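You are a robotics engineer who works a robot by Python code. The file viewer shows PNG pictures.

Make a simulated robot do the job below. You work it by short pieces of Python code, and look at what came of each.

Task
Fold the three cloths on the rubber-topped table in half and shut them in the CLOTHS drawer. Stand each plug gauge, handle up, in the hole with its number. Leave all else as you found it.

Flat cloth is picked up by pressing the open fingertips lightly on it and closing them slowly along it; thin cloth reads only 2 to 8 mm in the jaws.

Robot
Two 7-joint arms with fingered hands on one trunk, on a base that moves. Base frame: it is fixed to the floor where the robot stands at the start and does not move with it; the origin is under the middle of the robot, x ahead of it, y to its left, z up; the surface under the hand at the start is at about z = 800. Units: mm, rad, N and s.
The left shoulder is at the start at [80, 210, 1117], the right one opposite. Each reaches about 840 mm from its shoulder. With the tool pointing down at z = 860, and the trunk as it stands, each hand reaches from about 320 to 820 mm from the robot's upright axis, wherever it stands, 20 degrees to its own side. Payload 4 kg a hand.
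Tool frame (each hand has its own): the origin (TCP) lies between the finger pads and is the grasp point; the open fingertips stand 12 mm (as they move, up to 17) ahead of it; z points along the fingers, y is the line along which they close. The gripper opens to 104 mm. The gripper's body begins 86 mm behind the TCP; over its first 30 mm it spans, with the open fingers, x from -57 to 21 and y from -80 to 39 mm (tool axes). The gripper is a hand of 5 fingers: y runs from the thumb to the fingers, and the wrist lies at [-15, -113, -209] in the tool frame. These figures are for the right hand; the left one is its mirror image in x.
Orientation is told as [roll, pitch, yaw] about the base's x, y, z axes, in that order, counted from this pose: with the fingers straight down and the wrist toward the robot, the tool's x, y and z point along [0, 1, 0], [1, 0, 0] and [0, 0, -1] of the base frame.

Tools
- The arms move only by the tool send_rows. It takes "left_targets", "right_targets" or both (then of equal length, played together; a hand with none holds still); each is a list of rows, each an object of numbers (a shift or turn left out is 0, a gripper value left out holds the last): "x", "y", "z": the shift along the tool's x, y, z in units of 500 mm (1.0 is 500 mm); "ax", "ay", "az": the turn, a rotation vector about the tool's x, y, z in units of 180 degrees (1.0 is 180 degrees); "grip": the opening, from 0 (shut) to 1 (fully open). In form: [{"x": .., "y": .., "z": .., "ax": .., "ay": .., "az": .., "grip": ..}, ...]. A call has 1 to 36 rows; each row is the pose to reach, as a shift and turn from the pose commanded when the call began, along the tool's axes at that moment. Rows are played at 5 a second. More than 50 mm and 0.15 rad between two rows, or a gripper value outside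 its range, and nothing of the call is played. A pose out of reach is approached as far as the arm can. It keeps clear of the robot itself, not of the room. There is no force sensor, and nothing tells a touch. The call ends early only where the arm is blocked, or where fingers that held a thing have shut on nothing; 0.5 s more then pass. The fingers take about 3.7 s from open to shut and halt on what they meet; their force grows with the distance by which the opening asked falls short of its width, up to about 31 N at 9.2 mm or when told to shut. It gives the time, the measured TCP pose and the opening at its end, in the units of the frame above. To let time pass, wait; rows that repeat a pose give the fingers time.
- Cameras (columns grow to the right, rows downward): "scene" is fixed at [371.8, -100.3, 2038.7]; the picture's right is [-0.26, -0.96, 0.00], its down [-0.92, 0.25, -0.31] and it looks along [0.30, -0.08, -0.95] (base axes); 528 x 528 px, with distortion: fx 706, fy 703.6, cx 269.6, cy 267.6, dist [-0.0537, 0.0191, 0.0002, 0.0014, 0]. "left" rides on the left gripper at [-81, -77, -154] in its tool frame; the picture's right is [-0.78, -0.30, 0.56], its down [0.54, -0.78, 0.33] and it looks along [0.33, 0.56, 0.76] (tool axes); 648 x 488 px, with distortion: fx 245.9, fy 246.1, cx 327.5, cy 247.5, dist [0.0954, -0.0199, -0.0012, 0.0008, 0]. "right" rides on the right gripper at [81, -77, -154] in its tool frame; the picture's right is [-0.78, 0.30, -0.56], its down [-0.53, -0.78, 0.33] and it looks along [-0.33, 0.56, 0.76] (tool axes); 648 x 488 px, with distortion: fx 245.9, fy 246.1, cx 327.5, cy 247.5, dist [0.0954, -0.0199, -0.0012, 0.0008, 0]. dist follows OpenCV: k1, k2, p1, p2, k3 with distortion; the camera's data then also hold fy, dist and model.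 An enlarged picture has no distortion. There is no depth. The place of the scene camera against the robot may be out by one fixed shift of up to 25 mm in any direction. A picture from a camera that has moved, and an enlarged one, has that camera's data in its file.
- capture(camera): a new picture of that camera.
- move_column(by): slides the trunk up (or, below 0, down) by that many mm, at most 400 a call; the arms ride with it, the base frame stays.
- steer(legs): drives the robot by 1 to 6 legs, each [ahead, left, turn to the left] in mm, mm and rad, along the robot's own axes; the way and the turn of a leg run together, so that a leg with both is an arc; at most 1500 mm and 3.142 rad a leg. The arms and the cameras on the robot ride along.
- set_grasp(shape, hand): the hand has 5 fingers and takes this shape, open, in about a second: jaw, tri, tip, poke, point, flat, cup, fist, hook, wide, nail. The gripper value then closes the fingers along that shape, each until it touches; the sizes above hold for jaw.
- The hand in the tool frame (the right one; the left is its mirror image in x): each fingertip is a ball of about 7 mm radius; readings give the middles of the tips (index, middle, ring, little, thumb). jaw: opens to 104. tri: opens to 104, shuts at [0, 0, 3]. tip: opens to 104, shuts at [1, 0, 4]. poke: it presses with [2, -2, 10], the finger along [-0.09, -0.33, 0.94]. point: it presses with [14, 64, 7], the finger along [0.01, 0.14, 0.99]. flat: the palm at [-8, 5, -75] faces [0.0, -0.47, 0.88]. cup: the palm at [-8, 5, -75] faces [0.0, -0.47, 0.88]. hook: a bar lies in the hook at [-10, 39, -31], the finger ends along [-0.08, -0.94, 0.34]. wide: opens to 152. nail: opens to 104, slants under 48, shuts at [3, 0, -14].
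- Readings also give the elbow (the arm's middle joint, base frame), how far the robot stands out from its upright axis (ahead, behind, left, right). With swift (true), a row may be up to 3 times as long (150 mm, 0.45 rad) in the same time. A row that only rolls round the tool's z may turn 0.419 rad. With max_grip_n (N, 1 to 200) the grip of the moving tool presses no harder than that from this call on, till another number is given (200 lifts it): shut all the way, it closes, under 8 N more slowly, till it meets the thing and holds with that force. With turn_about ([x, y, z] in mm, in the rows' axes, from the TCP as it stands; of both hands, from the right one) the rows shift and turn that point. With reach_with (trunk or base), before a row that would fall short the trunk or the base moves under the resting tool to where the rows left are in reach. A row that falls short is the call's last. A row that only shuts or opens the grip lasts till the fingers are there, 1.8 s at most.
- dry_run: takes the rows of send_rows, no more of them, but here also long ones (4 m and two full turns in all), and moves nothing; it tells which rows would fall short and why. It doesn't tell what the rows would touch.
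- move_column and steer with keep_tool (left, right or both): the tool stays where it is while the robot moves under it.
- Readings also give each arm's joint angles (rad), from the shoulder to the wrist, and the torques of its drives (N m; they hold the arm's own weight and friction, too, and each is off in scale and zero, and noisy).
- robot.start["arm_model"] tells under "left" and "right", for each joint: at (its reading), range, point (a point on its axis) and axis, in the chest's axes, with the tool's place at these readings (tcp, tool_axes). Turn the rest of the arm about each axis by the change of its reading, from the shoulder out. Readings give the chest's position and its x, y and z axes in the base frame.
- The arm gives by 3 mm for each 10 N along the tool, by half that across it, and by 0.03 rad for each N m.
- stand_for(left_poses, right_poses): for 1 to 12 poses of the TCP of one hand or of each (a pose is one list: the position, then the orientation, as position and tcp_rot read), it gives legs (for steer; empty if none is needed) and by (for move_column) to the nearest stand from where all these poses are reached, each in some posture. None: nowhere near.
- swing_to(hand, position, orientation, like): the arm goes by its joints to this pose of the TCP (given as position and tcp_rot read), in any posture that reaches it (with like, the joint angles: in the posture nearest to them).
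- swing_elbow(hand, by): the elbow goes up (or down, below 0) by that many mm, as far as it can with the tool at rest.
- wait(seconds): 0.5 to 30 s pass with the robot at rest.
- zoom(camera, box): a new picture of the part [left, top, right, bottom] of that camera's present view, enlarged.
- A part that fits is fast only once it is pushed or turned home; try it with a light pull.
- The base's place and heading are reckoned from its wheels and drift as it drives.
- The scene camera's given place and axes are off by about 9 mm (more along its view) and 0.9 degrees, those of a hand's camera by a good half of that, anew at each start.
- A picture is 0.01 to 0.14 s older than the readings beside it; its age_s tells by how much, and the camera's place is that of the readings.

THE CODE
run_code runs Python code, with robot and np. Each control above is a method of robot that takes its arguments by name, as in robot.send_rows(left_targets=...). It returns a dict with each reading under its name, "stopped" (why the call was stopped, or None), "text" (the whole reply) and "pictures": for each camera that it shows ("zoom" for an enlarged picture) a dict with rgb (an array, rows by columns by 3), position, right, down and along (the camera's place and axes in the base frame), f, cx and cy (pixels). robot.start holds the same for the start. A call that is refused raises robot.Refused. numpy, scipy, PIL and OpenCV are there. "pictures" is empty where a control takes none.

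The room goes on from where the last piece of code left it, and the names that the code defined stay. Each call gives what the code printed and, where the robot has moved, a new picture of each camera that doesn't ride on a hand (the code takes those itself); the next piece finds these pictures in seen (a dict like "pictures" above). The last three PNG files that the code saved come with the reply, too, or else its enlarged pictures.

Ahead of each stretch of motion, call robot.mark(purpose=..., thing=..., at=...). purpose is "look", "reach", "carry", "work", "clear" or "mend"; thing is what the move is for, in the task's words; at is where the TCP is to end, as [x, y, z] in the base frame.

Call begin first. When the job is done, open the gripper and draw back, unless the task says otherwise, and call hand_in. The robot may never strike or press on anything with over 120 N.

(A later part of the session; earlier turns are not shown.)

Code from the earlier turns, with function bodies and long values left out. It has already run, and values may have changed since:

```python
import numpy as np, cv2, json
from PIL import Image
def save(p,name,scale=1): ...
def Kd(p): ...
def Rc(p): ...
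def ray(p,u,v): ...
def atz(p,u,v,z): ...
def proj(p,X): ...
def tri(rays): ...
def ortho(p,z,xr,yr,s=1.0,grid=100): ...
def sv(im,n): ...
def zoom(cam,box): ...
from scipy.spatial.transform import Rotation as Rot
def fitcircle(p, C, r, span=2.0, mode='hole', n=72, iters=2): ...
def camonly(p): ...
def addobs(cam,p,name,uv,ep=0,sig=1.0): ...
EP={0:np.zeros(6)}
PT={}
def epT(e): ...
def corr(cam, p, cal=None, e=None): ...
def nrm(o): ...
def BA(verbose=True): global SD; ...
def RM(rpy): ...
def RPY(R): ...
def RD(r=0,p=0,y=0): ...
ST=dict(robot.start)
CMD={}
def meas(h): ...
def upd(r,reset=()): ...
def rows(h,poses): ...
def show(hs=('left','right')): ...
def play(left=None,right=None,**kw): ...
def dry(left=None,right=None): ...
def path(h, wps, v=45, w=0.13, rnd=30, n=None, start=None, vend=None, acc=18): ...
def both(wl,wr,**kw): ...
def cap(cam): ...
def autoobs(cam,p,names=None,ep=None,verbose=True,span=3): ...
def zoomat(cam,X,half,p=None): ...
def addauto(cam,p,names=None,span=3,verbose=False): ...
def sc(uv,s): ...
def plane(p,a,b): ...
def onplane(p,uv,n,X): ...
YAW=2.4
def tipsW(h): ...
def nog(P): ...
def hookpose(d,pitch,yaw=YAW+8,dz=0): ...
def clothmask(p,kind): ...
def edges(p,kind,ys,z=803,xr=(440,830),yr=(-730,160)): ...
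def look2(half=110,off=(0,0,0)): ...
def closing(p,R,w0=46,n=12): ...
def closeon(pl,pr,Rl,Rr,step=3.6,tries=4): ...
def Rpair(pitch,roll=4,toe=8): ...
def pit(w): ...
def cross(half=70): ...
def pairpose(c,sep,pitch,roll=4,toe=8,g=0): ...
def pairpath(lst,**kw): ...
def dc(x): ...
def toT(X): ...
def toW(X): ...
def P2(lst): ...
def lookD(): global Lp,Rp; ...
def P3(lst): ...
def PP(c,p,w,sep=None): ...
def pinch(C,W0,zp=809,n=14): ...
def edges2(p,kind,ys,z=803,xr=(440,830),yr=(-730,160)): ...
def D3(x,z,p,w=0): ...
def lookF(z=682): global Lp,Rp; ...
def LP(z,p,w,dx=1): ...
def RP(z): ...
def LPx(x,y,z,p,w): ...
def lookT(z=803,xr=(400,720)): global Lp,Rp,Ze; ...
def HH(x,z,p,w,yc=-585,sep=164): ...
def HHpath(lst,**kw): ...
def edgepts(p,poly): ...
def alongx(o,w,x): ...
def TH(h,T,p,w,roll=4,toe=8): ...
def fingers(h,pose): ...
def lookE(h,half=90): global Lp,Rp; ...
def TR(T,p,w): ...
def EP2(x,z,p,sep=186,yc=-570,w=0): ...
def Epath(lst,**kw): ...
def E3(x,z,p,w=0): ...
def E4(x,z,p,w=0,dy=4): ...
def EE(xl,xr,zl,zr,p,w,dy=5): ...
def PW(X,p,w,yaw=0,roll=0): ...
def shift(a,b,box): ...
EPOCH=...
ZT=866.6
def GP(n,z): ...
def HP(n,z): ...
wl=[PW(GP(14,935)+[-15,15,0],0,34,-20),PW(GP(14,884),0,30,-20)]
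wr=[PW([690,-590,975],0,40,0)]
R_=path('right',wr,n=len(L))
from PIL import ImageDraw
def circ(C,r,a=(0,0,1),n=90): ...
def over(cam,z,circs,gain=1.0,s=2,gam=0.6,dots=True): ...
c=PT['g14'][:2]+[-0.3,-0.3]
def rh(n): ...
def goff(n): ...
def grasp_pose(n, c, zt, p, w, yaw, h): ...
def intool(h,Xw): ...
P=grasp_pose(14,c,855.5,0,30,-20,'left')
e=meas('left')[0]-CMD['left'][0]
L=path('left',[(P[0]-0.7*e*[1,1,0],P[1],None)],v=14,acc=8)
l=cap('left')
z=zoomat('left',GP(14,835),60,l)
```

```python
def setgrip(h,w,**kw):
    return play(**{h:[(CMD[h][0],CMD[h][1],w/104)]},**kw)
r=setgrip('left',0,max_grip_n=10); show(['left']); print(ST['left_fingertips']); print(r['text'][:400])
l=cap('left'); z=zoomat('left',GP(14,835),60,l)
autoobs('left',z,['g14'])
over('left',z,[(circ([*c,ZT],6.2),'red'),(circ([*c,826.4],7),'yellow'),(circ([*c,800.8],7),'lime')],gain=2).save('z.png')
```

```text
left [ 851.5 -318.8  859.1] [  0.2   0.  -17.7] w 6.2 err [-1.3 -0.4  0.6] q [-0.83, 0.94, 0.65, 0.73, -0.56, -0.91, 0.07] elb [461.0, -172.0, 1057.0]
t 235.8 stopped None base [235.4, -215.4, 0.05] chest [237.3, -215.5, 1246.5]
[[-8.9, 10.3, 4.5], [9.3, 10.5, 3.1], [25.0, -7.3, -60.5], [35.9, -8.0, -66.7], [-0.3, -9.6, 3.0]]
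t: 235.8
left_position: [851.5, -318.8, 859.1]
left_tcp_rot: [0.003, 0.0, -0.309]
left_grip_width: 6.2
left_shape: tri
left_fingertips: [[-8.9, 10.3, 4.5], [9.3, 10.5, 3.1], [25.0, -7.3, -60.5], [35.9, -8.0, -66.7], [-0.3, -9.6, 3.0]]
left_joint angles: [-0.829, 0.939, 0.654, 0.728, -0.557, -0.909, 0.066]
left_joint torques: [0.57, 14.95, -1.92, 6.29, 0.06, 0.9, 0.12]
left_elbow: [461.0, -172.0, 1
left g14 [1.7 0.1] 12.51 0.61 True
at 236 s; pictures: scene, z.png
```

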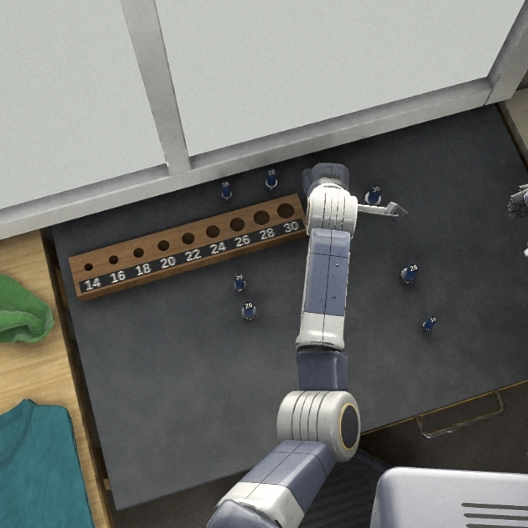

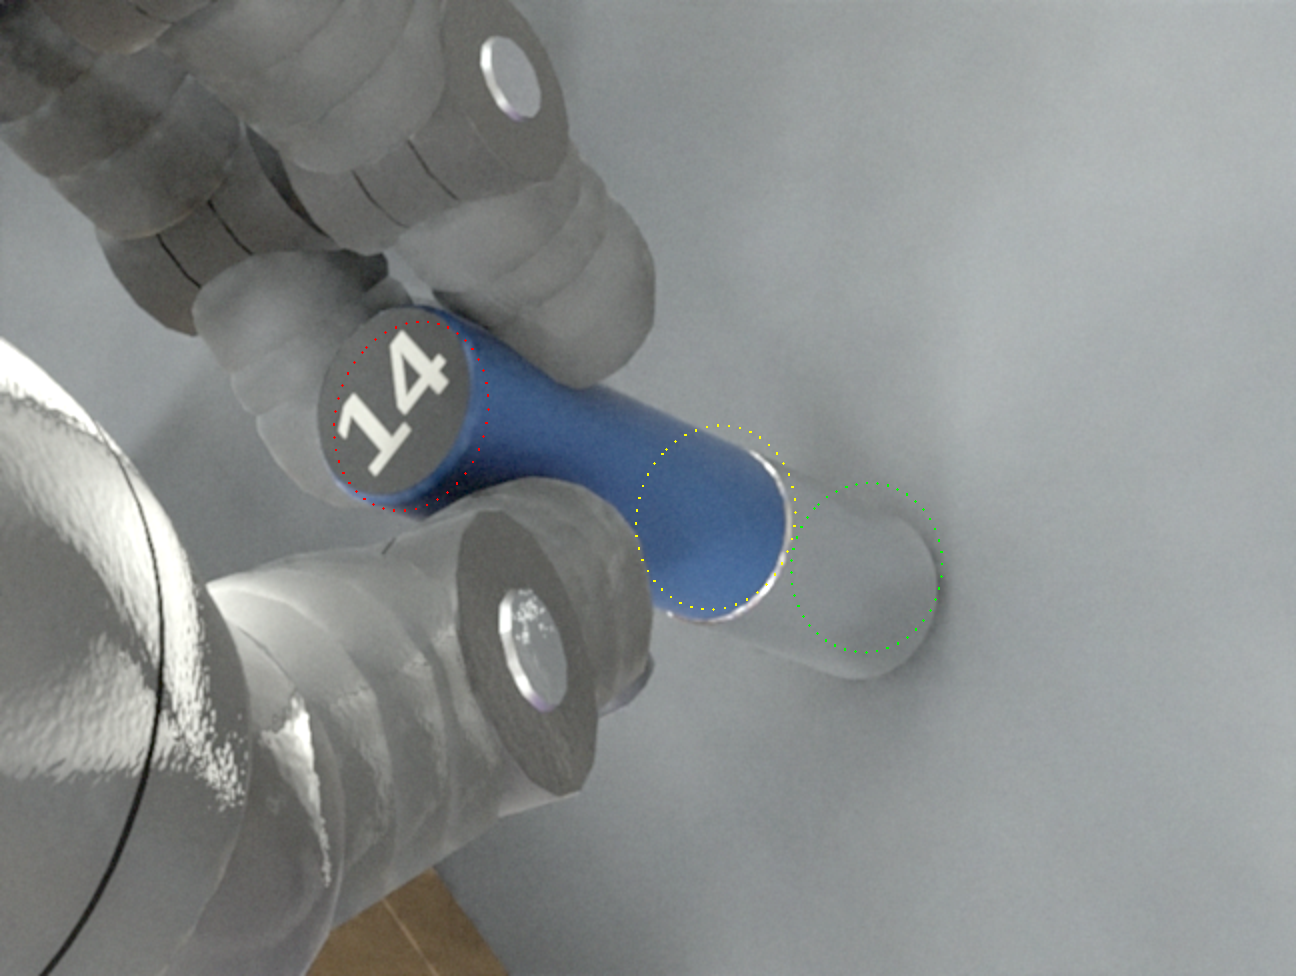

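```python
from scipy.ndimage import gaussian_filter, map_coordinates
from scipy.optimize import least_squares
DIM={}
def dims(n): return DIM.get(n,dict(rd=6.2+(n-14)*0.19,rh=6.55+(n-14)*0.19,Lh=40.3,L=65.8,rs=n/2))
def axis_of(x): a=np.array([np.tan(x[3]),np.tan(x[4]),1.]); return a/np.linalg.norm(a)
def feats(x,D,cpos):
    T=np.array(x[:3]);a=axis_of(x); F=[]
    d=cpos-T; d-=a*(d@a); dist=np.linalg.norm(d); u=d/dist; v=np.cross(a,u)
    def ring(s,r,t): N=np.outer(np.cos(t),u)+np.outer(np.sin(t),v); return T-a*s+r*N,N
    def sil(r,s):
        t=np.arccos(r/dist); out=[]
        for sg in (1,-1):
            N=np.cos(t)*u+sg*np.sin(t)*v; out.append((T-np.outer(s,a)+r*N,np.tile(N,(len(s),1))))
        return np.vstack([o[0] for o in out]),np.vstack([o[1] for o in out])
    F.append(('disc',)+ring(0,D['rd'],np.radians(np.arange(-150,151,6))))
    F.append(('hsil',)+sil(D['rh'],np.arange(3,D['Lh']-1,1.0)))
    F.append(('hbot',)+ring(D['Lh'],D['rh'],np.radians(np.arange(-75,76,6))))
    F.append(('srim',)+ring(D['Lh'],D['rs'],np.radians(np.arange(-100,101,6))))
    F.append(('ssil',)+sil(D['rs'],np.arange(D['Lh']+2,D['L']-1,1.5)))
    F.append(('sbot',)+ring(D['L'],D['rs'],np.radians(np.arange(-75,76,4))))
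    return F
def fitg(cam,z,n,x0,prior=None,use=('disc','hsil','hbot','srim','ssil','sbot'),spans=(2.5,1.5,0.8,0.5),free=(),fixtilt=False,D=None,verbose=True):
    q=corr(cam,z,e=EP[EPOCH]); D=dict(D or dims(n)); cpos=q['position']
    img=gaussian_filter(z['rgb'].astype(float),(1.0,1.0,0)); blue=(img[...,2]-img[...,0])/(img[...,2]+img[...,0]+12); lum=np.log(img.mean(-1)+6)
    H,W=lum.shape; x=np.array(list(x0[:5])+[D[k] for k in free],float)
    if n<=16: use=[k for k in use if k!='srim']
    def mk(x): DD=dict(D); DD.update({k:x[5+i] for i,k in enumerate(free)}); return DD
    for span in spans:
        E={}
        for name,P,N in feats(x,mk(x),cpos):
            if name not in use: continue
            uv=proj(q,P); t=np.linspace(-span,span,41)
            if name in('hsil','ssil'): tg=proj(q,P+axis_of(x)*0.1)-uv
            else: tg=proj(q,P+np.cross(axis_of(x),N)*0.1)-uv
            nn=np.stack([-tg[:,1],tg[:,0]],1); nn/=np.linalg.norm(nn,axis=1)[:,None]; nn*=np.sign(((proj(q,P+N*0.1)-uv)*nn).sum(1))[:,None]
            k_=q['f']/np.linalg.norm(P-cpos,axis=1)
            S=uv[:,None]+nn[:,None]*(t[None]*k_[:,None])[...,None]
            ins=((S[...,0]>1)&(S[...,0]<W-2)&(S[...,1]>1)&(S[...,1]<H-2)).all(1)
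            src=blue if name in('disc','hsil','hbot') else lum
            g=np.gradient(map_coordinates(src,[S[...,1],S[...,0]],order=1,mode='nearest'),t,axis=1)
            g={'disc':g,'hsil':-g,'hbot':-g,'srim':np.abs(g)}.get(name,np.abs(g))
            k=np.argmax(g,1); i=np.arange(len(k)); b=g[i,k]; kk=np.clip(k,1,39)
            dk=np.clip(0.5*(g[i,kk-1]-g[i,kk+1])/np.minimum(g[i,kk-1]-2*g[i,kk]+g[i,kk+1],-1e-6),-1,1)
            ok=ins&(k>0)&(k<40)&(b>(0.12 if src is blue else 0.15))
            E[name]=(uv+nn*((t[kk]+dk*(t[1]-t[0]))*k_)[:,None],nn,k_,ok)
        def res(x,split=False):
            out={name:(((proj(q,P)-E[name][0])*E[name][1]).sum(1)/E[name][2])[E[name][3]] for name,P,N in feats(x,mk(x),cpos) if name in E}
            if split: return out
            r=np.concatenate(list(out.values())); fs=max(span*0.2,0.1); r=np.sign(r)*fs*np.sqrt(np.log1p((r/fs)**2))/0.3
            ex=[prior(x)] if prior else []
            if fixtilt: ex.append(x[3:5]*1e4)
            return np.concatenate([r]+ex)
        x=least_squares(res,x,x_scale=[1,1,1,.02,.02]+[1]*len(free)).x
    o=res(x,True)
    if verbose: print({k:(int((np.abs(v)<0.2).sum()),round(float(np.median(v)),2) if len(v) else None) for k,v in o.items()})
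    return x[:5],mk(x)
def tipprior(h,sig=0.3):
    # the handle's axis lies equally far from the three tips
    tp=np.array([toW(t) for t in tipsW(h)[[0,1,4]]])
    def f(x):
        a=axis_of(x); d=tp-x[:3]; d=np.linalg.norm(d-np.outer(d@a,a),axis=1); return np.array([d[0]-d[1],(d[0]+d[1])/2-d[2]])/np.array([sig*1.5,sig*3])
    return f
def gover(cam,z,x,D,extra=(),**kw):
    q=corr(cam,z,e=EP[EPOCH]); cols=dict(disc='red',hsil='orange',hbot='magenta',srim='yellow',ssil='cyan',sbot='lime')
    return over(cam,z,[(np.repeat(P,2,0),cols[k]) for k,P,N in feats(x,D,q['position'])]+list(extra),**kw)
def rep(x,D):
    a=axis_of(x); B=x[:3]-a*D['L']; print('top',np.round(x[:3],2).tolist(),'bot',np.round(B,2).tolist(),'tilt deg',np.round(np.degrees(x[3:5]),2).tolist()); return B
x0=[c[0]+1,c[1],ZT+0.7,0.05,0]
x,D=fitg('left',z,14,x0,prior=tipprior('left'))
rep(x,D); print(tipprior('left')(x))
gover('left',z,x,D,gain=2).save('z.png')
```

```text
{'disc': (38, 0.03), 'hsil': (31, -0.02), 'hbot': (17, -0.18), 'ssil': (11, 0.09), 'sbot': (38, 0.02)}
top [858.91, -325.46, 867.26] bot [855.94, -323.89, 801.54] tilt deg [2.59, -1.37]
[0.4 0.7]
at 236 s; pictures: z.png
```

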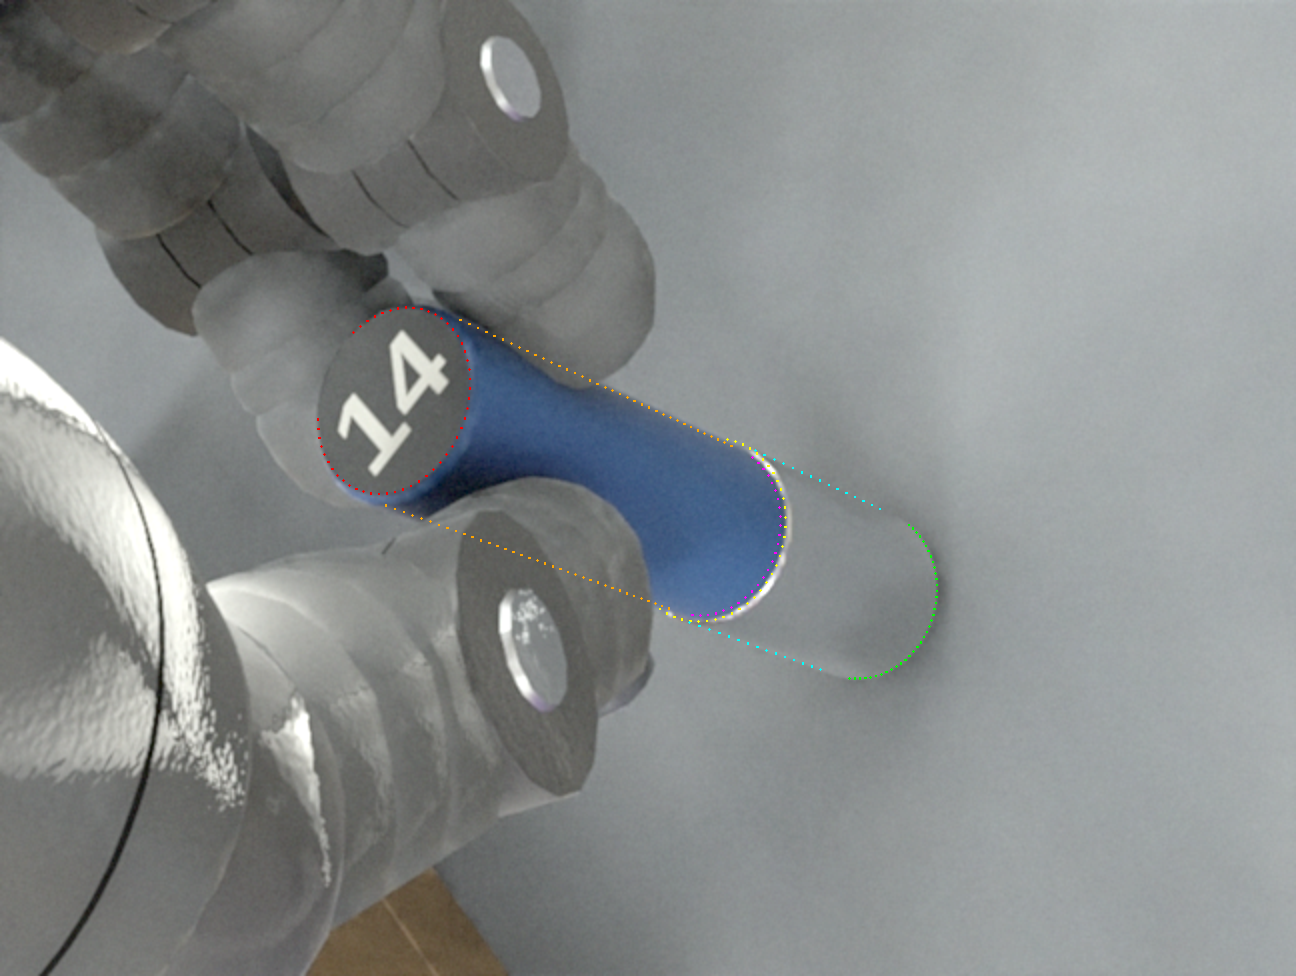

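```python
HOLD={}
def sethold(h,n,x,D):
    p,R=meas(h); a=axis_of(x); T=toT(x[:3]); B=toT(x[:3]-a*D['L']); HOLD[h]=dict(n=n,B=R.T@(B-p),a=R.T@(T-B)/D['L'],D=D)
    print('in tool: B',np.round(HOLD[h]['B'],2).tolist(),'a',np.round(HOLD[h]['a'],4).tolist())
def heldx(h):
    p,R=meas(h); H=HOLD[h]; B=toW(p+R@H['B']); T=toW(p+R@(H['B']+H['a']*H['D']['L'])); d=T-B
    return np.array([*T,np.arctan2(d[0],d[2]),np.arctan2(d[1],d[2])])
def place_pose(h,Xb,R0):
    # pose near R0 that holds the gauge upright with its bottom at world Xb
    H=HOLD[h]; up=toT(np.array(Xb)+[0,0,1])-toT(Xb); a=R0@H['a']; w=np.cross(a,up); R=Rot.from_rotvec(w/max(np.linalg.norm(w),1e-9)*np.arcsin(np.linalg.norm(w))).as_matrix()@R0
    return (toT(Xb)-R@H['B'],R,None)
sethold('left',14,x,D)
P1=place_pose('left',HP(14,866),RD(0,0,YAW-5)); P2=place_pose('left',HP(14,840),RD(0,0,YAW-5))
robot.mark(purpose='carry',thing='plug gauge 14',at=(P2[0]-[0,0,28]).tolist())
L=path('left',[(CMD['left'][0]+[0,0,66],None,None),P1,P2],v=42,acc=14,rnd=24,vend=10)
print(len(L))
play(left=nog(L)); show(['left']); print(ST['left_fingertips'])
l=cap('left'); save(l,'left.png',1.5)
xh=heldx('left'); rep(xh,D)
z=zoomat('left',xh[:3]-[0,0,42],60,l)
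x,D=fitg('left',z,14,xh,prior=tipprior('left')); rep(x,D)
gover('left',z,x,D,extra=[(circ(PT['h14'],7.5),'white')],gain=1.5).save('z.png')
```

```text
in tool: B [0.66, -0.66, 57.75] a [-0.0051, 0.0502, -0.9987]
16
left [848.3 128.6 898.4] [-0.2 -3.  -2.6] w 5.3 err [-1.   0.7  1.1] q [-0.2, 0.81, 0.91, 1.23, -0.14, -1.25, -0.78] elb [508.0, -48.0, 1031.0]
t 239.5 stopped None base [235.4, -215.4, 0.05] chest [237.3, -214.1, 1246.5]
[[-10.7, 9.8, 4.0], [7.8, 10.8, 3.1], [25.1, -4.1, -65.8], [36.9, -5.0, -70.9], [-0.3, -9.6, 3.0]]
top [859.29, 122.72, 906.87] bot [859.41, 122.81, 841.07] tilt deg [-0.11, -0.08]
{'disc': (30, 0.11), 'hsil': (24, 0.0), 'hbot': (13, -0.18), 'ssil': (17, 0.09), 'sbot': (36, 0.01)}
top [858.05, 122.03, 907.94] bot [859.38, 121.82, 842.15] tilt deg [-1.16, 0.18]
at 240 s; pictures: scene, left.png, z.png
```

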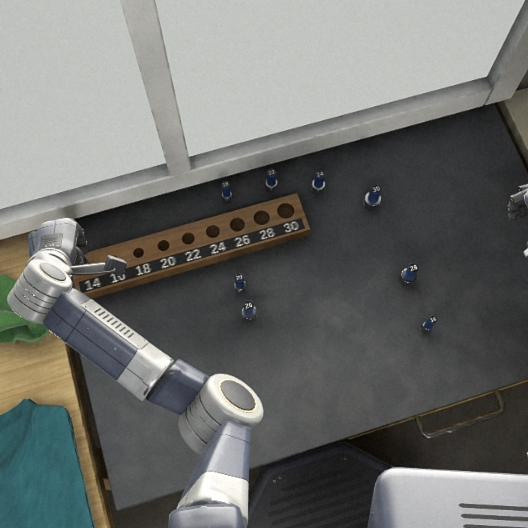

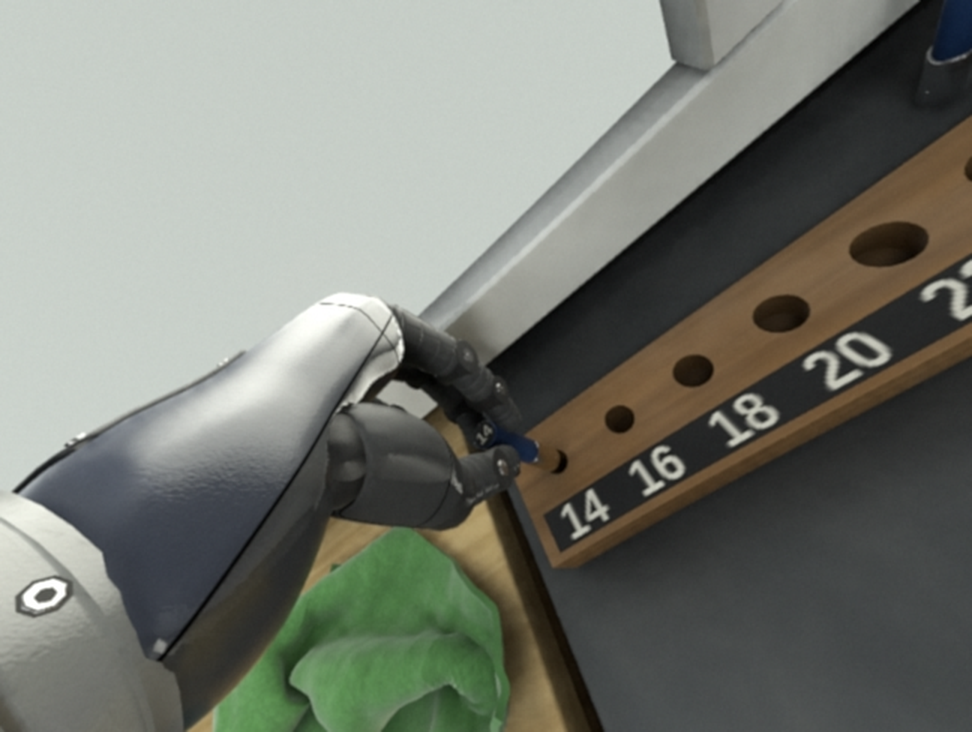

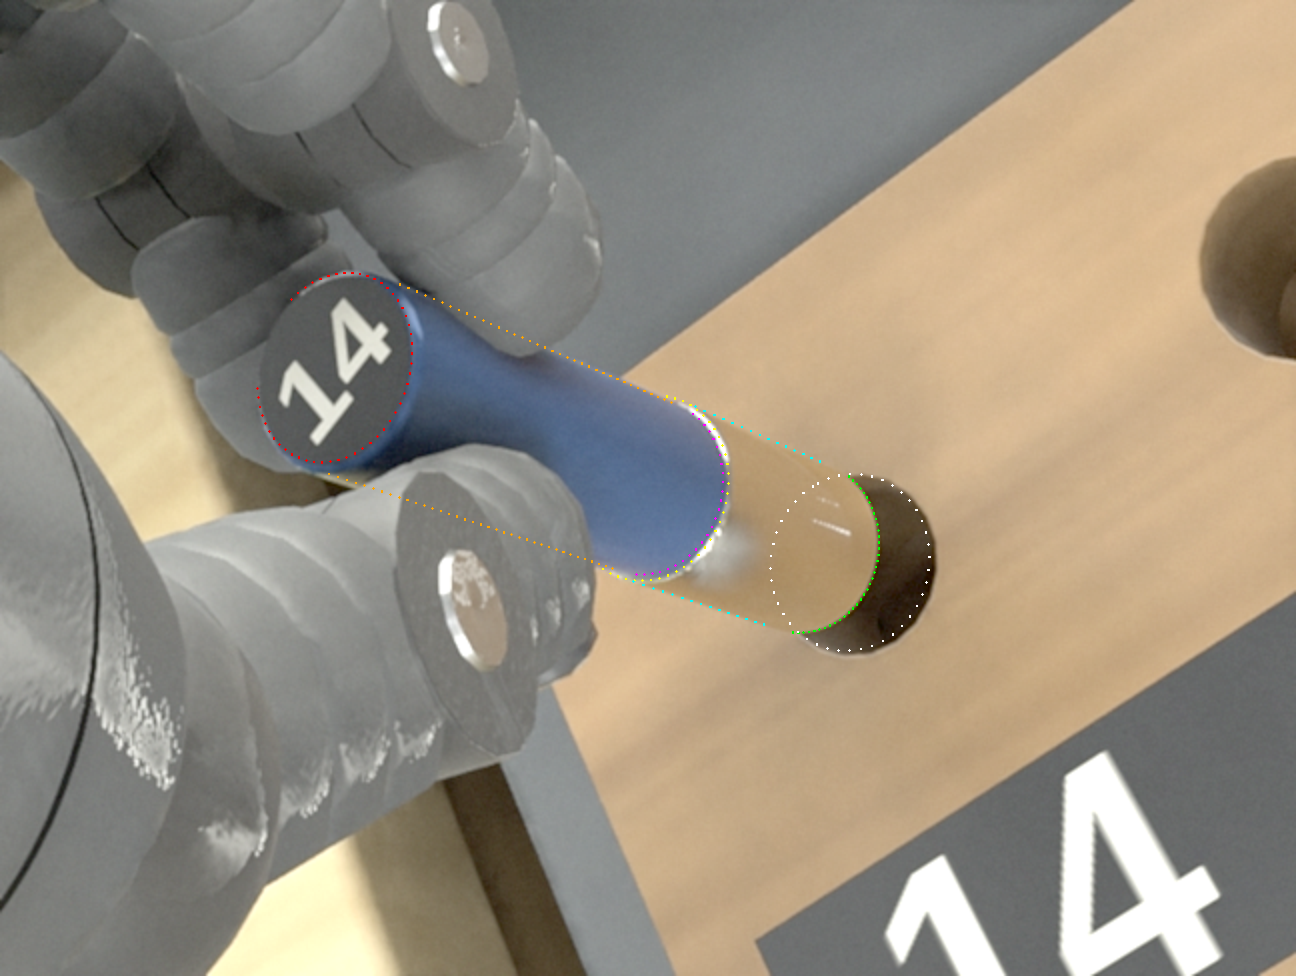

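```python
def fithole(cam,z,n,arc=None,r=None):
    q=corr(cam,z,e=EP[EPOCH]); C=PT['h%d'%n].copy(); r0=n/2+0.55 if r is None else r
    img=gaussian_filter(z['rgb'].astype(float),(0.8,0.8,0)); sig=img[...,0]+0.5*img[...,1]; H,W=sig.shape
    d=q['position']-C; t0=np.arctan2(d[1],d[0]); th=t0+np.radians(np.arange(-arc,arc+1,3) if arc else np.arange(0,360,3))
    for span in (2.0,1.0,0.7):
        rr=np.linspace(r0-span,r0+span,41); P=C+np.stack([np.outer(np.cos(th),rr),np.outer(np.sin(th),rr),np.zeros((len(th),41))],-1)
        uv=proj(q,P.reshape(-1,3)).reshape(len(th),41,2); ins=((uv[...,0]>1)&(uv[...,0]<W-2)&(uv[...,1]>1)&(uv[...,1]<H-2)).all(1)
        g=np.gradient(map_coordinates(sig,[uv[...,1],uv[...,0]],order=1,mode='nearest'),axis=1); k=np.argmax(g[:,1:-1],1)+1; i=np.arange(len(th))
        a,b,c_=g[i,k-1],g[i,k],g[i,k+1]; re=rr[k]+np.clip(0.5*(a-c_)/np.minimum(a-2*b+c_,-1e-6),-1,1)*(rr[1]-rr[0]); ok=ins&(b>0.3*np.median(b))
        E=np.stack([np.cos(th)*re,np.sin(th)*re],1)[ok]
        f=(lambda p:np.linalg.norm(E-p[:2],axis=1)-r0) if arc else (lambda p:np.linalg.norm(E-p[:2],axis=1)-p[2])
        s_=least_squares(f,[0,0,r0],loss='cauchy',f_scale=0.15); C[:2]+=s_.x[:2]; r0=s_.x[2]; e=f(s_.x)
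    print('hole',n,'d',np.round((C-PT['h%d'%n])[:2],2).tolist(),'r',round(r0,2),'inl',int((np.abs(e)<0.2).sum()),'/',len(th))
    return C
for n in (16,18,20):
    zz=zoomat('left',PT['h%d'%n],54,l); fithole('left',zz,n)
Ch=fithole('left',z,14,arc=85)
for i in range(3):
    zz=zoomat('left',xh[:3]-[0,0,38],54,l); x1,_=fitg('left',zz,14,x,prior=tipprior('left'),spans=(0.8,0.5)); rep(x1,D)
```

```text
hole 16 d [-0.46, -0.27] r 8.55 inl 120 / 120
hole 18 d [-0.45, -0.15] r 9.54 inl 120 / 120
hole 20 d [-0.46, -0.02] r 10.54 inl 120 / 120
hole 14 d [-0.46, -0.39] r 7.55 inl 57 / 57
{'disc': (34, 0.08), 'hsil': (23, -0.03), 'hbot': (11, -0.18), 'ssil': (16, 0.08), 'sbot': (34, 0.01)}
top [858.01, 122.02, 907.98] bot [859.38, 121.81, 842.2] tilt deg [-1.2, 0.18]
{'disc': (34, 0.07), 'hsil': (21, -0.02), 'hbot': (11, -0.19), 'ssil': (18, 0.06), 'sbot': (34, 0.01)}
top [858.02, 122.01, 907.97] bot [859.38, 121.81, 842.19] tilt deg [-1.19, 0.17]
{'disc': (34, 0.07), 'hsil': (22, -0.02), 'hbot': (12, -0.18), 'ssil': (17, 0.08), 'sbot': (34, 0.01)}
top [858.02, 122.02, 907.97] bot [859.38, 121.82, 842.19] tilt deg [-1.19, 0.17]
at 240 s; pictures: 513_zoom.png, 514_zoom.png, 515_zoom.png
```

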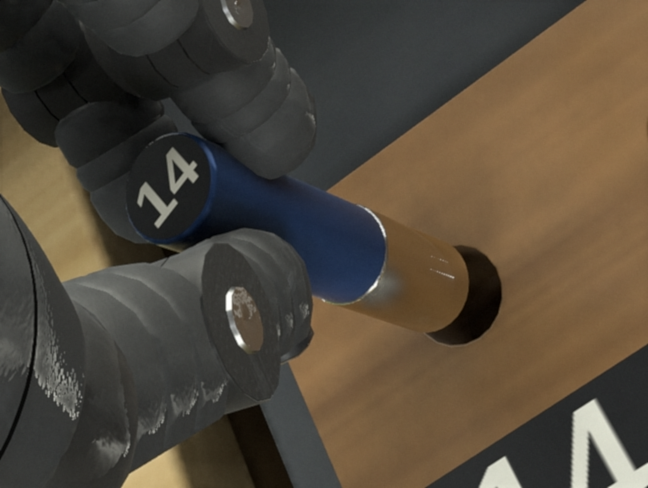

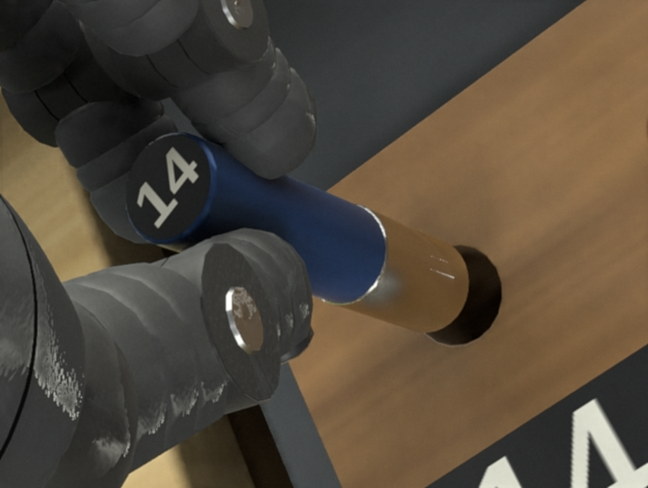

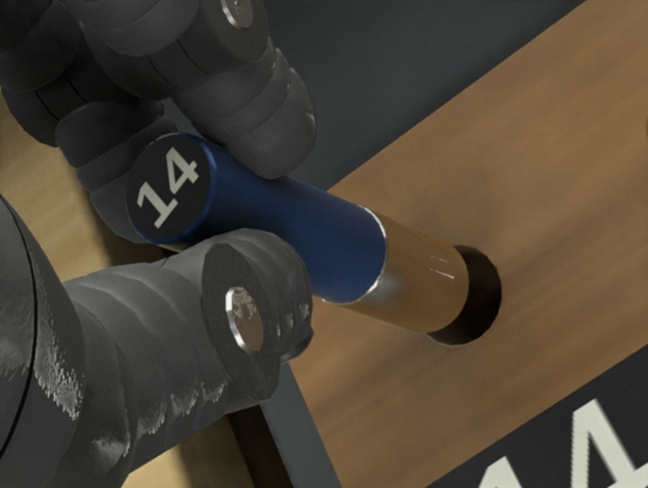

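```python
def rel(h,P):
    # carry the present tracking error over into the command
    pm,Rm=meas(h); pc,Rc_=CMD[h]
    return (P[0]+(pc-pm),P[1]@Rm.T@Rc_,None)
def lookheld(h,gain=1.5,name='z.png',hole=None,use=('disc','hsil','hbot','srim','ssil','sbot')):
    H=HOLD[h]; l=cap(h); xh=heldx(h); print('expected',end=' '); rep(xh,H['D'])
    z=zoomat(h,xh[:3]-[0,0,40],60 if H['n']<24 else 66,l)
    x,D=fitg(h,z,H['n'],xh,prior=tipprior(h),D=H['D'],use=use); rep(x,D)
    gover(h,z,x,D,extra=[(circ(hole,H['n']/2+0.55),'white')] if hole is not None else [],gain=gain).save(name)
    return l,z,x
xm=x.copy(); xm[:3]=0.7*x[:3]+0.3*xh[:3]; xm[3:]=0.7*x[3:]+0.3*xh[3:]
sethold('left',14,xm,D)
R0=meas('left')[1]
W=[rel('left',place_pose('left',[Ch[0],Ch[1],zz_],R0)) for zz_ in (837,828)]
L=path('left',W,v=4,acc=4,rnd=2,w=0.02); print(len(L))
play(left=nog(L)); show(['left']); print(ST['left_fingertips'])
l,z,x=lookheld('left',hole=Ch,use=('disc','hsil','hbot','srim','ssil'))
```

```text
in tool: B [-0.03, -0.61, 57.0] a [-0.0026, 0.0372, -0.9993]
5
left [850.  127.3 884.3] [-0.1 -2.4 -2.6] w 5.3 err [-0.5 -0.1  0.8] q [-0.2, 0.8, 0.91, 1.19, -0.14, -1.21, -0.78] elb [505.0, -46.0, 1029.0]
t 241.0 stopped None base [235.4, -215.4, 0.05] chest [237.3, -214.2, 1246.5]
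[[-10.7, 9.8, 4.0], [7.8, 10.8, 3.1], [25.1, -4.1, -65.8], [36.9, -5.0, -70.9], [-0.3, -9.6, 3.0]]
expected top [860.2, 120.9, 893.5] bot [860.51, 120.95, 827.7] tilt deg [-0.28, -0.04]
{'disc': (30, 0.05), 'hsil': (26, 0.01), 'hbot': (17, -0.01), 'ssil': (18, 0.09)}
top [859.93, 120.72, 893.83] bot [859.59, 120.71, 828.03] tilt deg [0.3, 0.01]
at 241 s; pictures: scene, z.png
```

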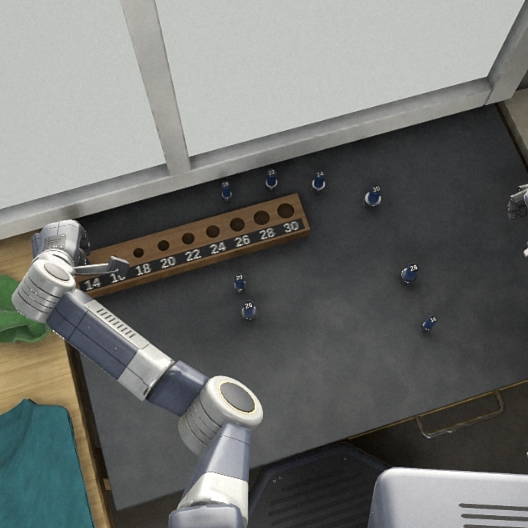

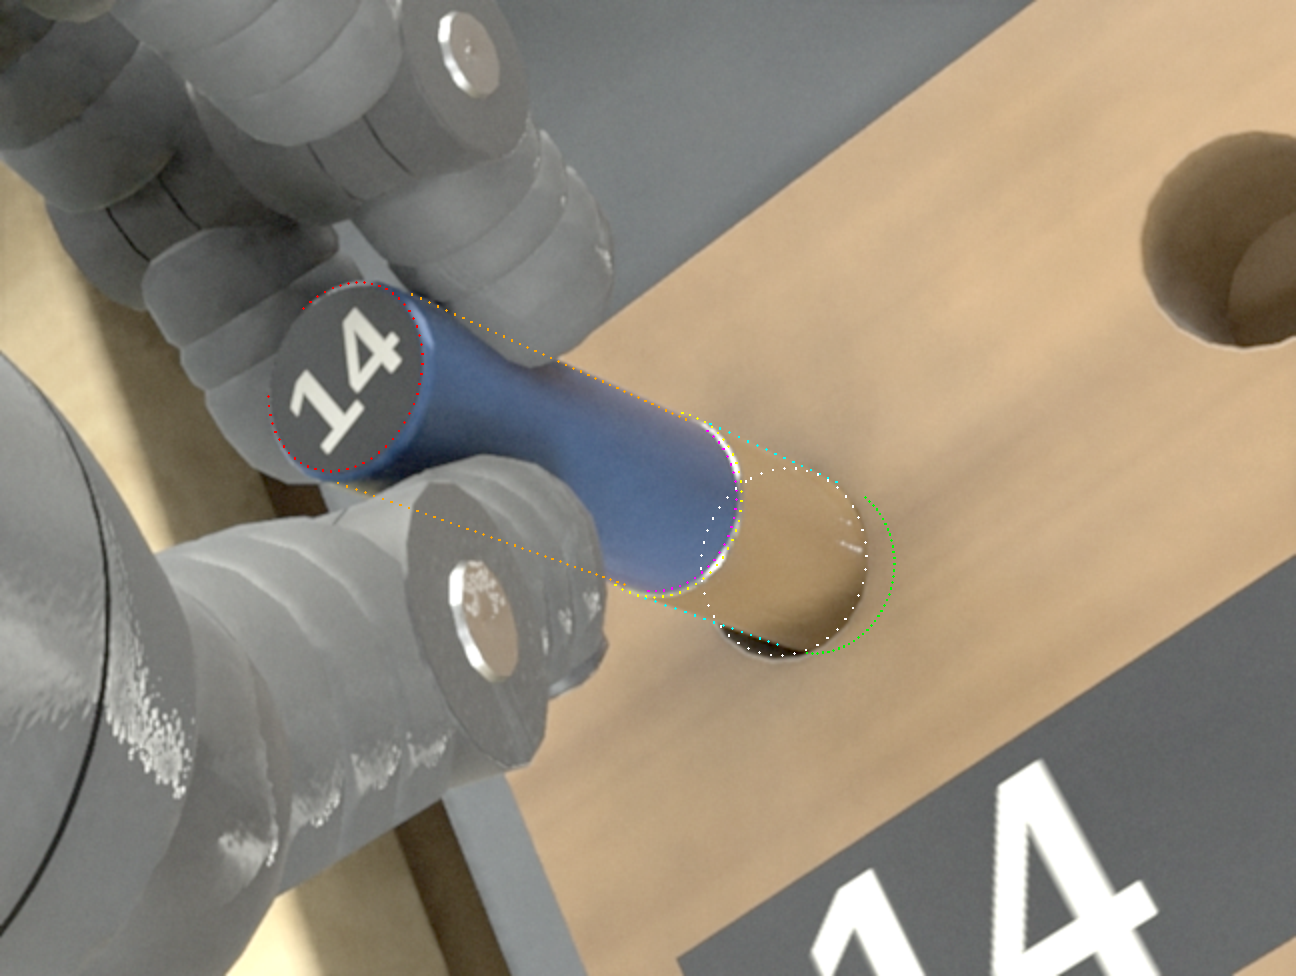

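```python
p0,R0=CMD['left']
L=path('left',[(p0+[-0.2,0.5,-3],None,None),(p0+[-0.3,0.6,-16.5],None,None)],v=6,acc=5,vend=3,rnd=2); print(len(L))
play(left=nog(L)); show(['left']); print(ST['left_fingertips'], ST['left_joint torques'])
l,z,x=lookheld('left',hole=Ch,use=('disc','hsil','hbot','srim'))
```

```text
4
left [849.8 127.9 870.4] [-0.5 -2.4 -2.6] w 5.3 err [-0.4 -0.1  3.4] q [-0.19, 0.78, 0.92, 1.16, -0.12, -1.18, -0.79] elb [503.0, -44.0, 1026.0]
t 242.0 stopped None base [235.4, -215.4, 0.05] chest [236.4, -214.5, 1246.6]
[[-10.7, 9.8, 4.0], [7.8, 10.8, 3.1], [25.1, -4.1, -65.8], [36.9, -5.0, -70.9], [-0.3, -9.6, 3.0]] [1.1, 10.68, -2.04, 4.01, 0.4, 0.47, 0.01]
expected top [860.0, 121.57, 879.6] bot [860.3, 121.16, 813.8] tilt deg [-0.26, 0.36]
{'disc': (37, 0.05), 'hsil': (28, 0.11), 'hbot': (21, -0.02)}
top [859.89, 121.56, 879.87] bot [858.65, 120.49, 814.09] tilt deg [1.08, 0.93]
at 242 s; pictures: scene, z.png
```

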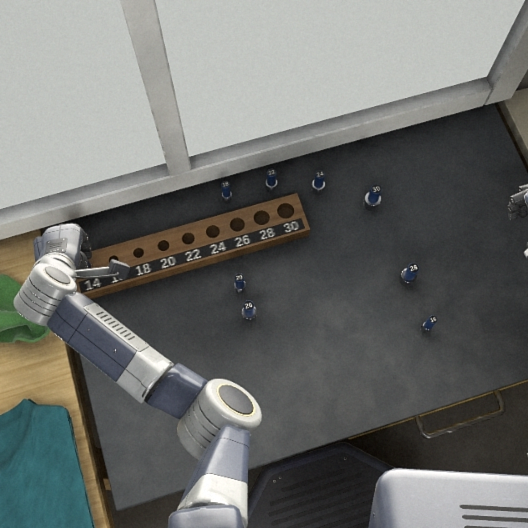

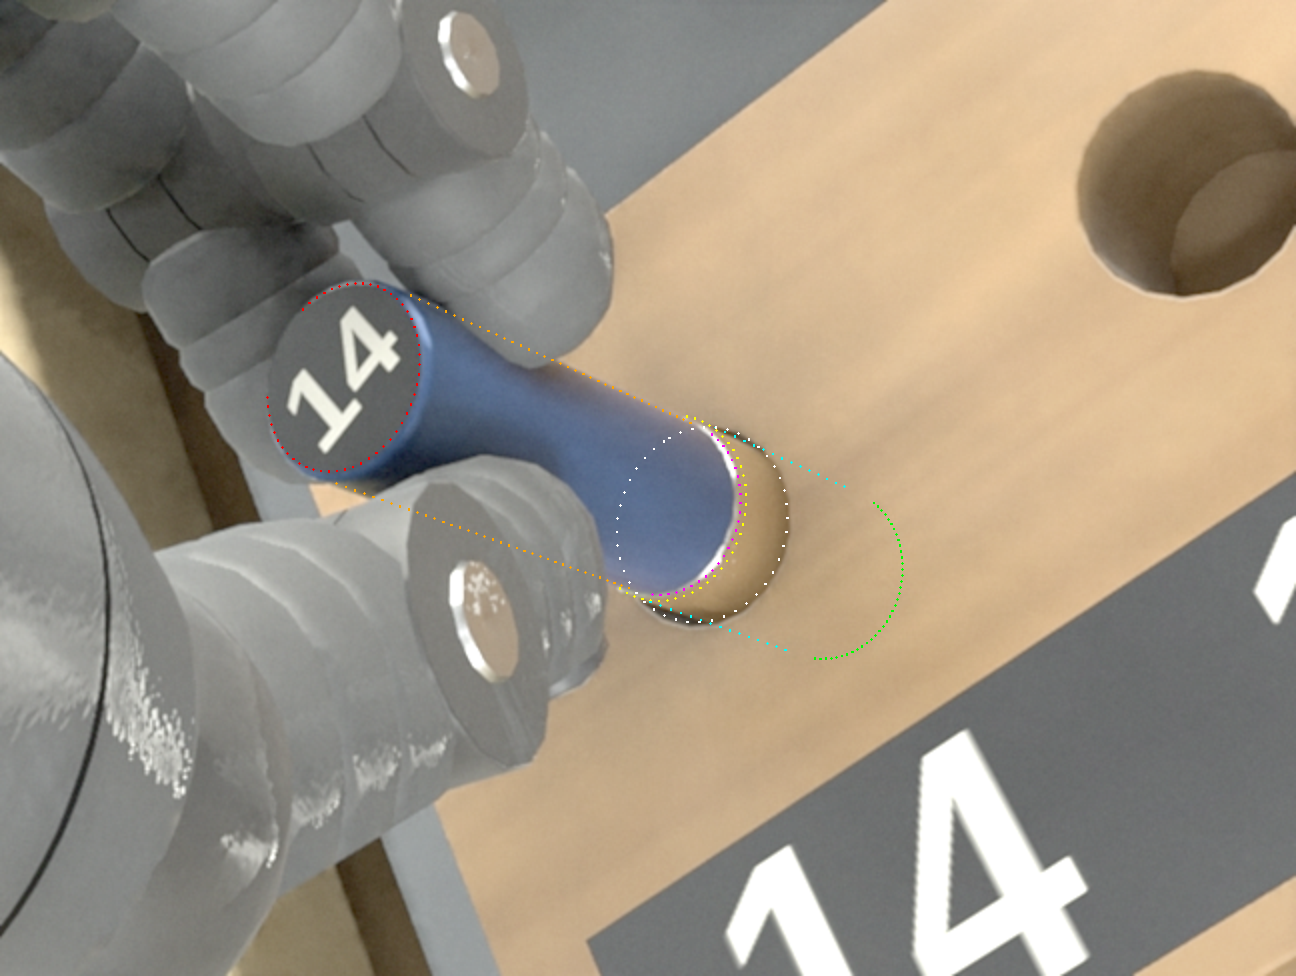

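```python
zz=zoomat('left',PT['h18']-[0,15,5],75,l); C=fithole('left',zz,18); C2=fithole('left',zz,16)
over('left',zz,[(circ(C,9.55),'white'),(circ(C-[0,0,18],9.55),'lime'),(circ(C-[0,0,20],9.55),'red'),(circ(C2-[0,0,18],8.55),'lime'),(circ(C2-[0,0,20],8.55),'red')],gain=1.5).save('z.png')
```

```text
hole 18 d [-0.62, -0.27] r 9.55 inl 120 / 120
hole 16 d [-0.64, -0.33] r 8.55 inl 62 / 120
at 242 s; pictures: z.png
```

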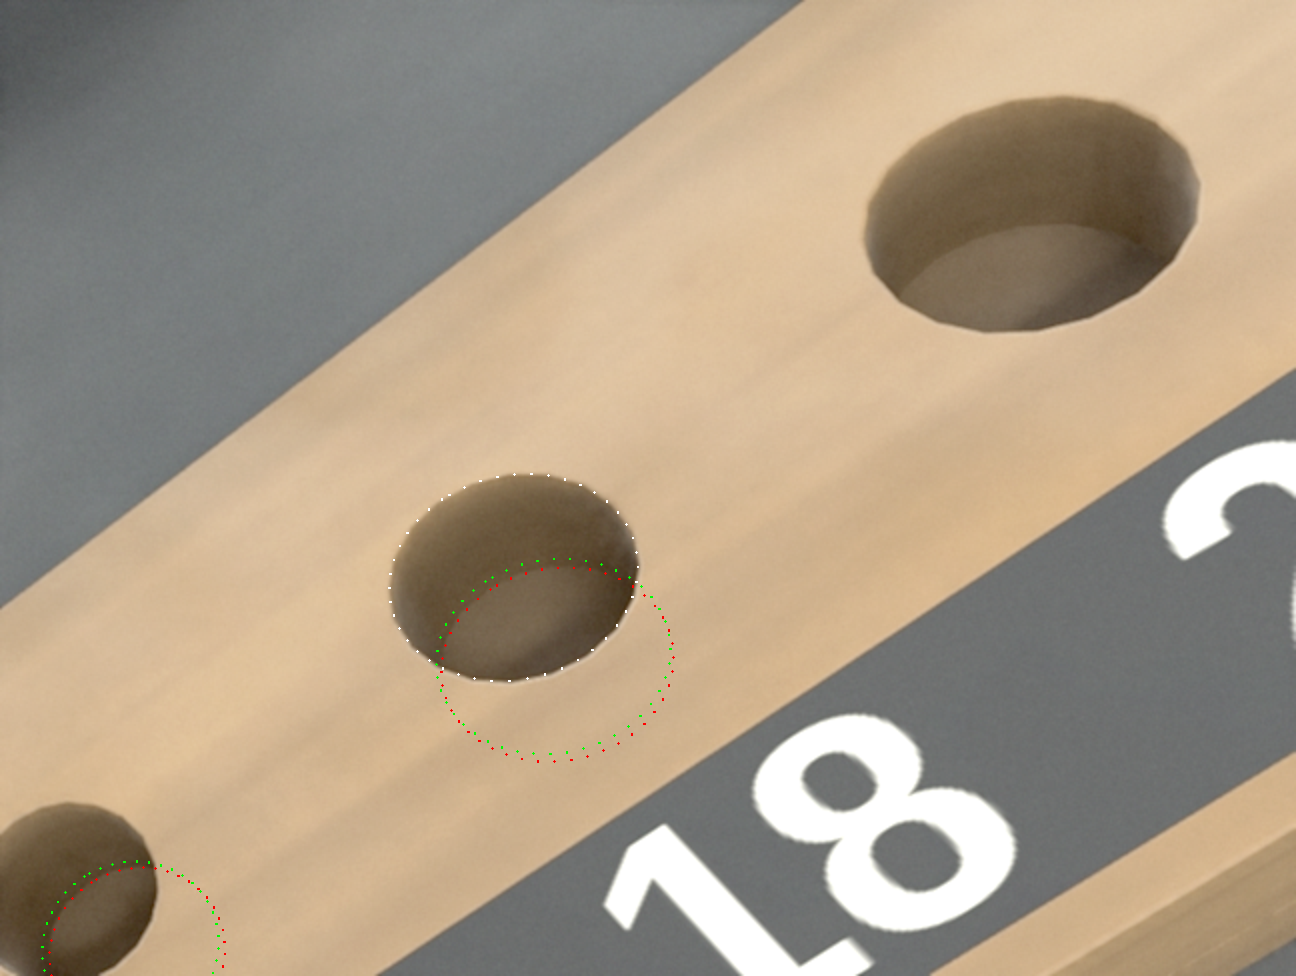

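```python
def toolcam(h,z):
    q=corr(h,z,e=None); p,R=meas(h); t=dict(q); t['position']=R.T@(q['position']-p)
    for k in('right','down','along'): t[k]=R.T@q[k]
    return t
def sideview(h,z,x0,ylim=(-50,70),zlim=(-100,20),s=7):
    t=toolcam(h,z); ys=np.arange(ylim[0],ylim[1],1/s); zs=np.arange(zlim[0],zlim[1],1/s); Y,Z=np.meshgrid(ys,zs)
    uv=proj(t,np.stack([np.full(Y.size,x0),Y.ravel(),Z.ravel()],1)).reshape(*Y.shape,2).astype(np.float32)
    a=cv2.remap(z['rgb'],uv[...,0],uv[...,1],cv2.INTER_CUBIC); a=((a/255)**0.6*255).astype(np.uint8)
    im=Image.fromarray(a); d=ImageDraw.Draw(im)
    for y in range(ylim[0],ylim[1],10): d.line([( (y-ylim[0])*s,0),((y-ylim[0])*s,im.height)],fill=(255,255,0),width=1); d.text(((y-ylim[0])*s+2,2),str(y),fill='red')
    for zz in range(zlim[0],zlim[1],10): d.line([(0,(zz-zlim[0])*s),(im.width,(zz-zlim[0])*s)],fill=(255,255,0),width=1); d.text((2,(zz-zlim[0])*s+2),str(zz),fill='red')
    return im
zz=zoom('left',[190,170,400,328]); sideview('left',zz,-10).save('a.png'); sideview('left',zz,-18).save('b.png')
```

```text
at 242 s; pictures: a.png, b.png
```

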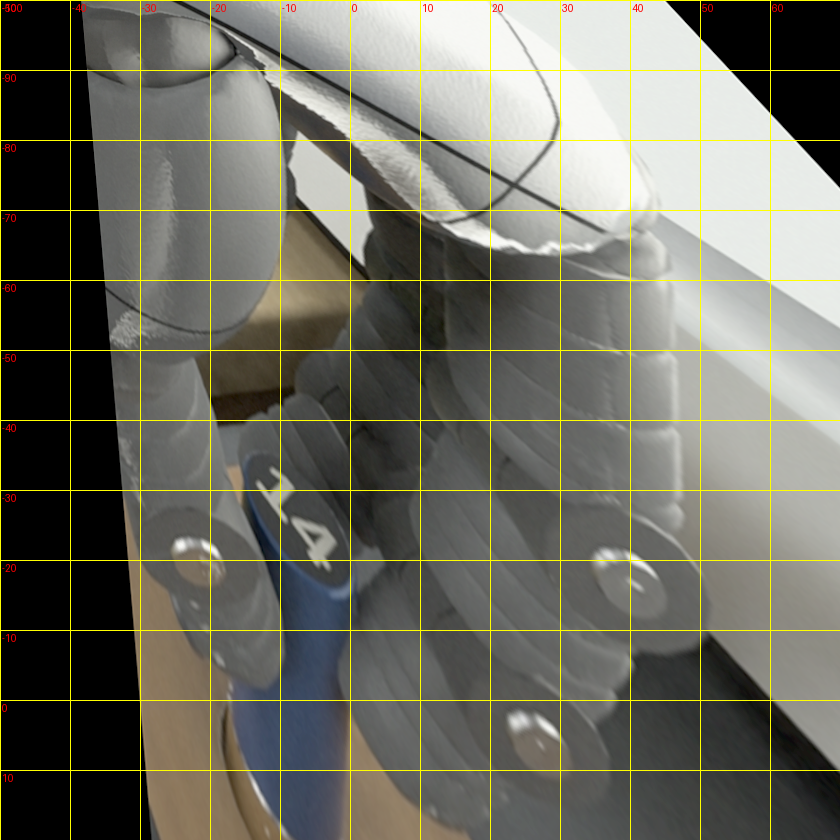

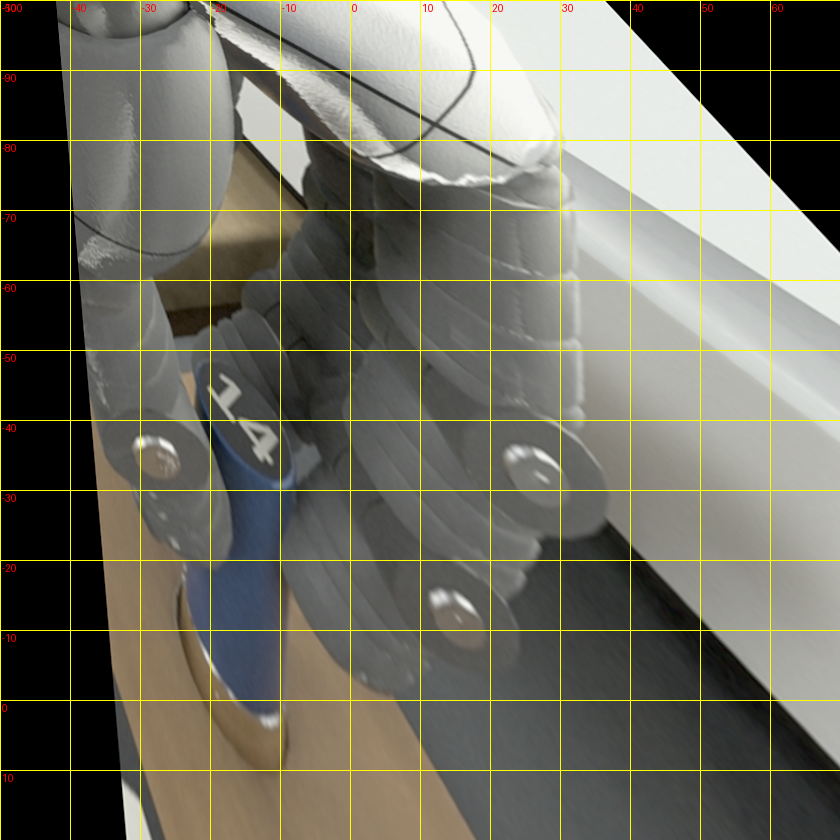

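```python
def railpts(x150,z,ys): return np.array([[x150+(-150-y)*np.tan(np.radians(YAW)),y,z] for y in ys])
ims=[]
RV=[]
for h,y0 in (('left',20),('right',-560)):
    pp=cap(h); zz=zoomat(h,railpts(971,870,[y0])[0],70,pp); RV.append((h,zz))
    ys=np.arange(y0-120,y0+120,2.0)
    over(h,zz,[(railpts(971,894,ys),'red'),(railpts(971,825,ys),'lime'),(railpts(1002,894,ys),'cyan')],gain=1,gam=1).save('a.png' if h=='left' else 'b.png')
```

```text
at 242 s; pictures: a.png, b.png
```

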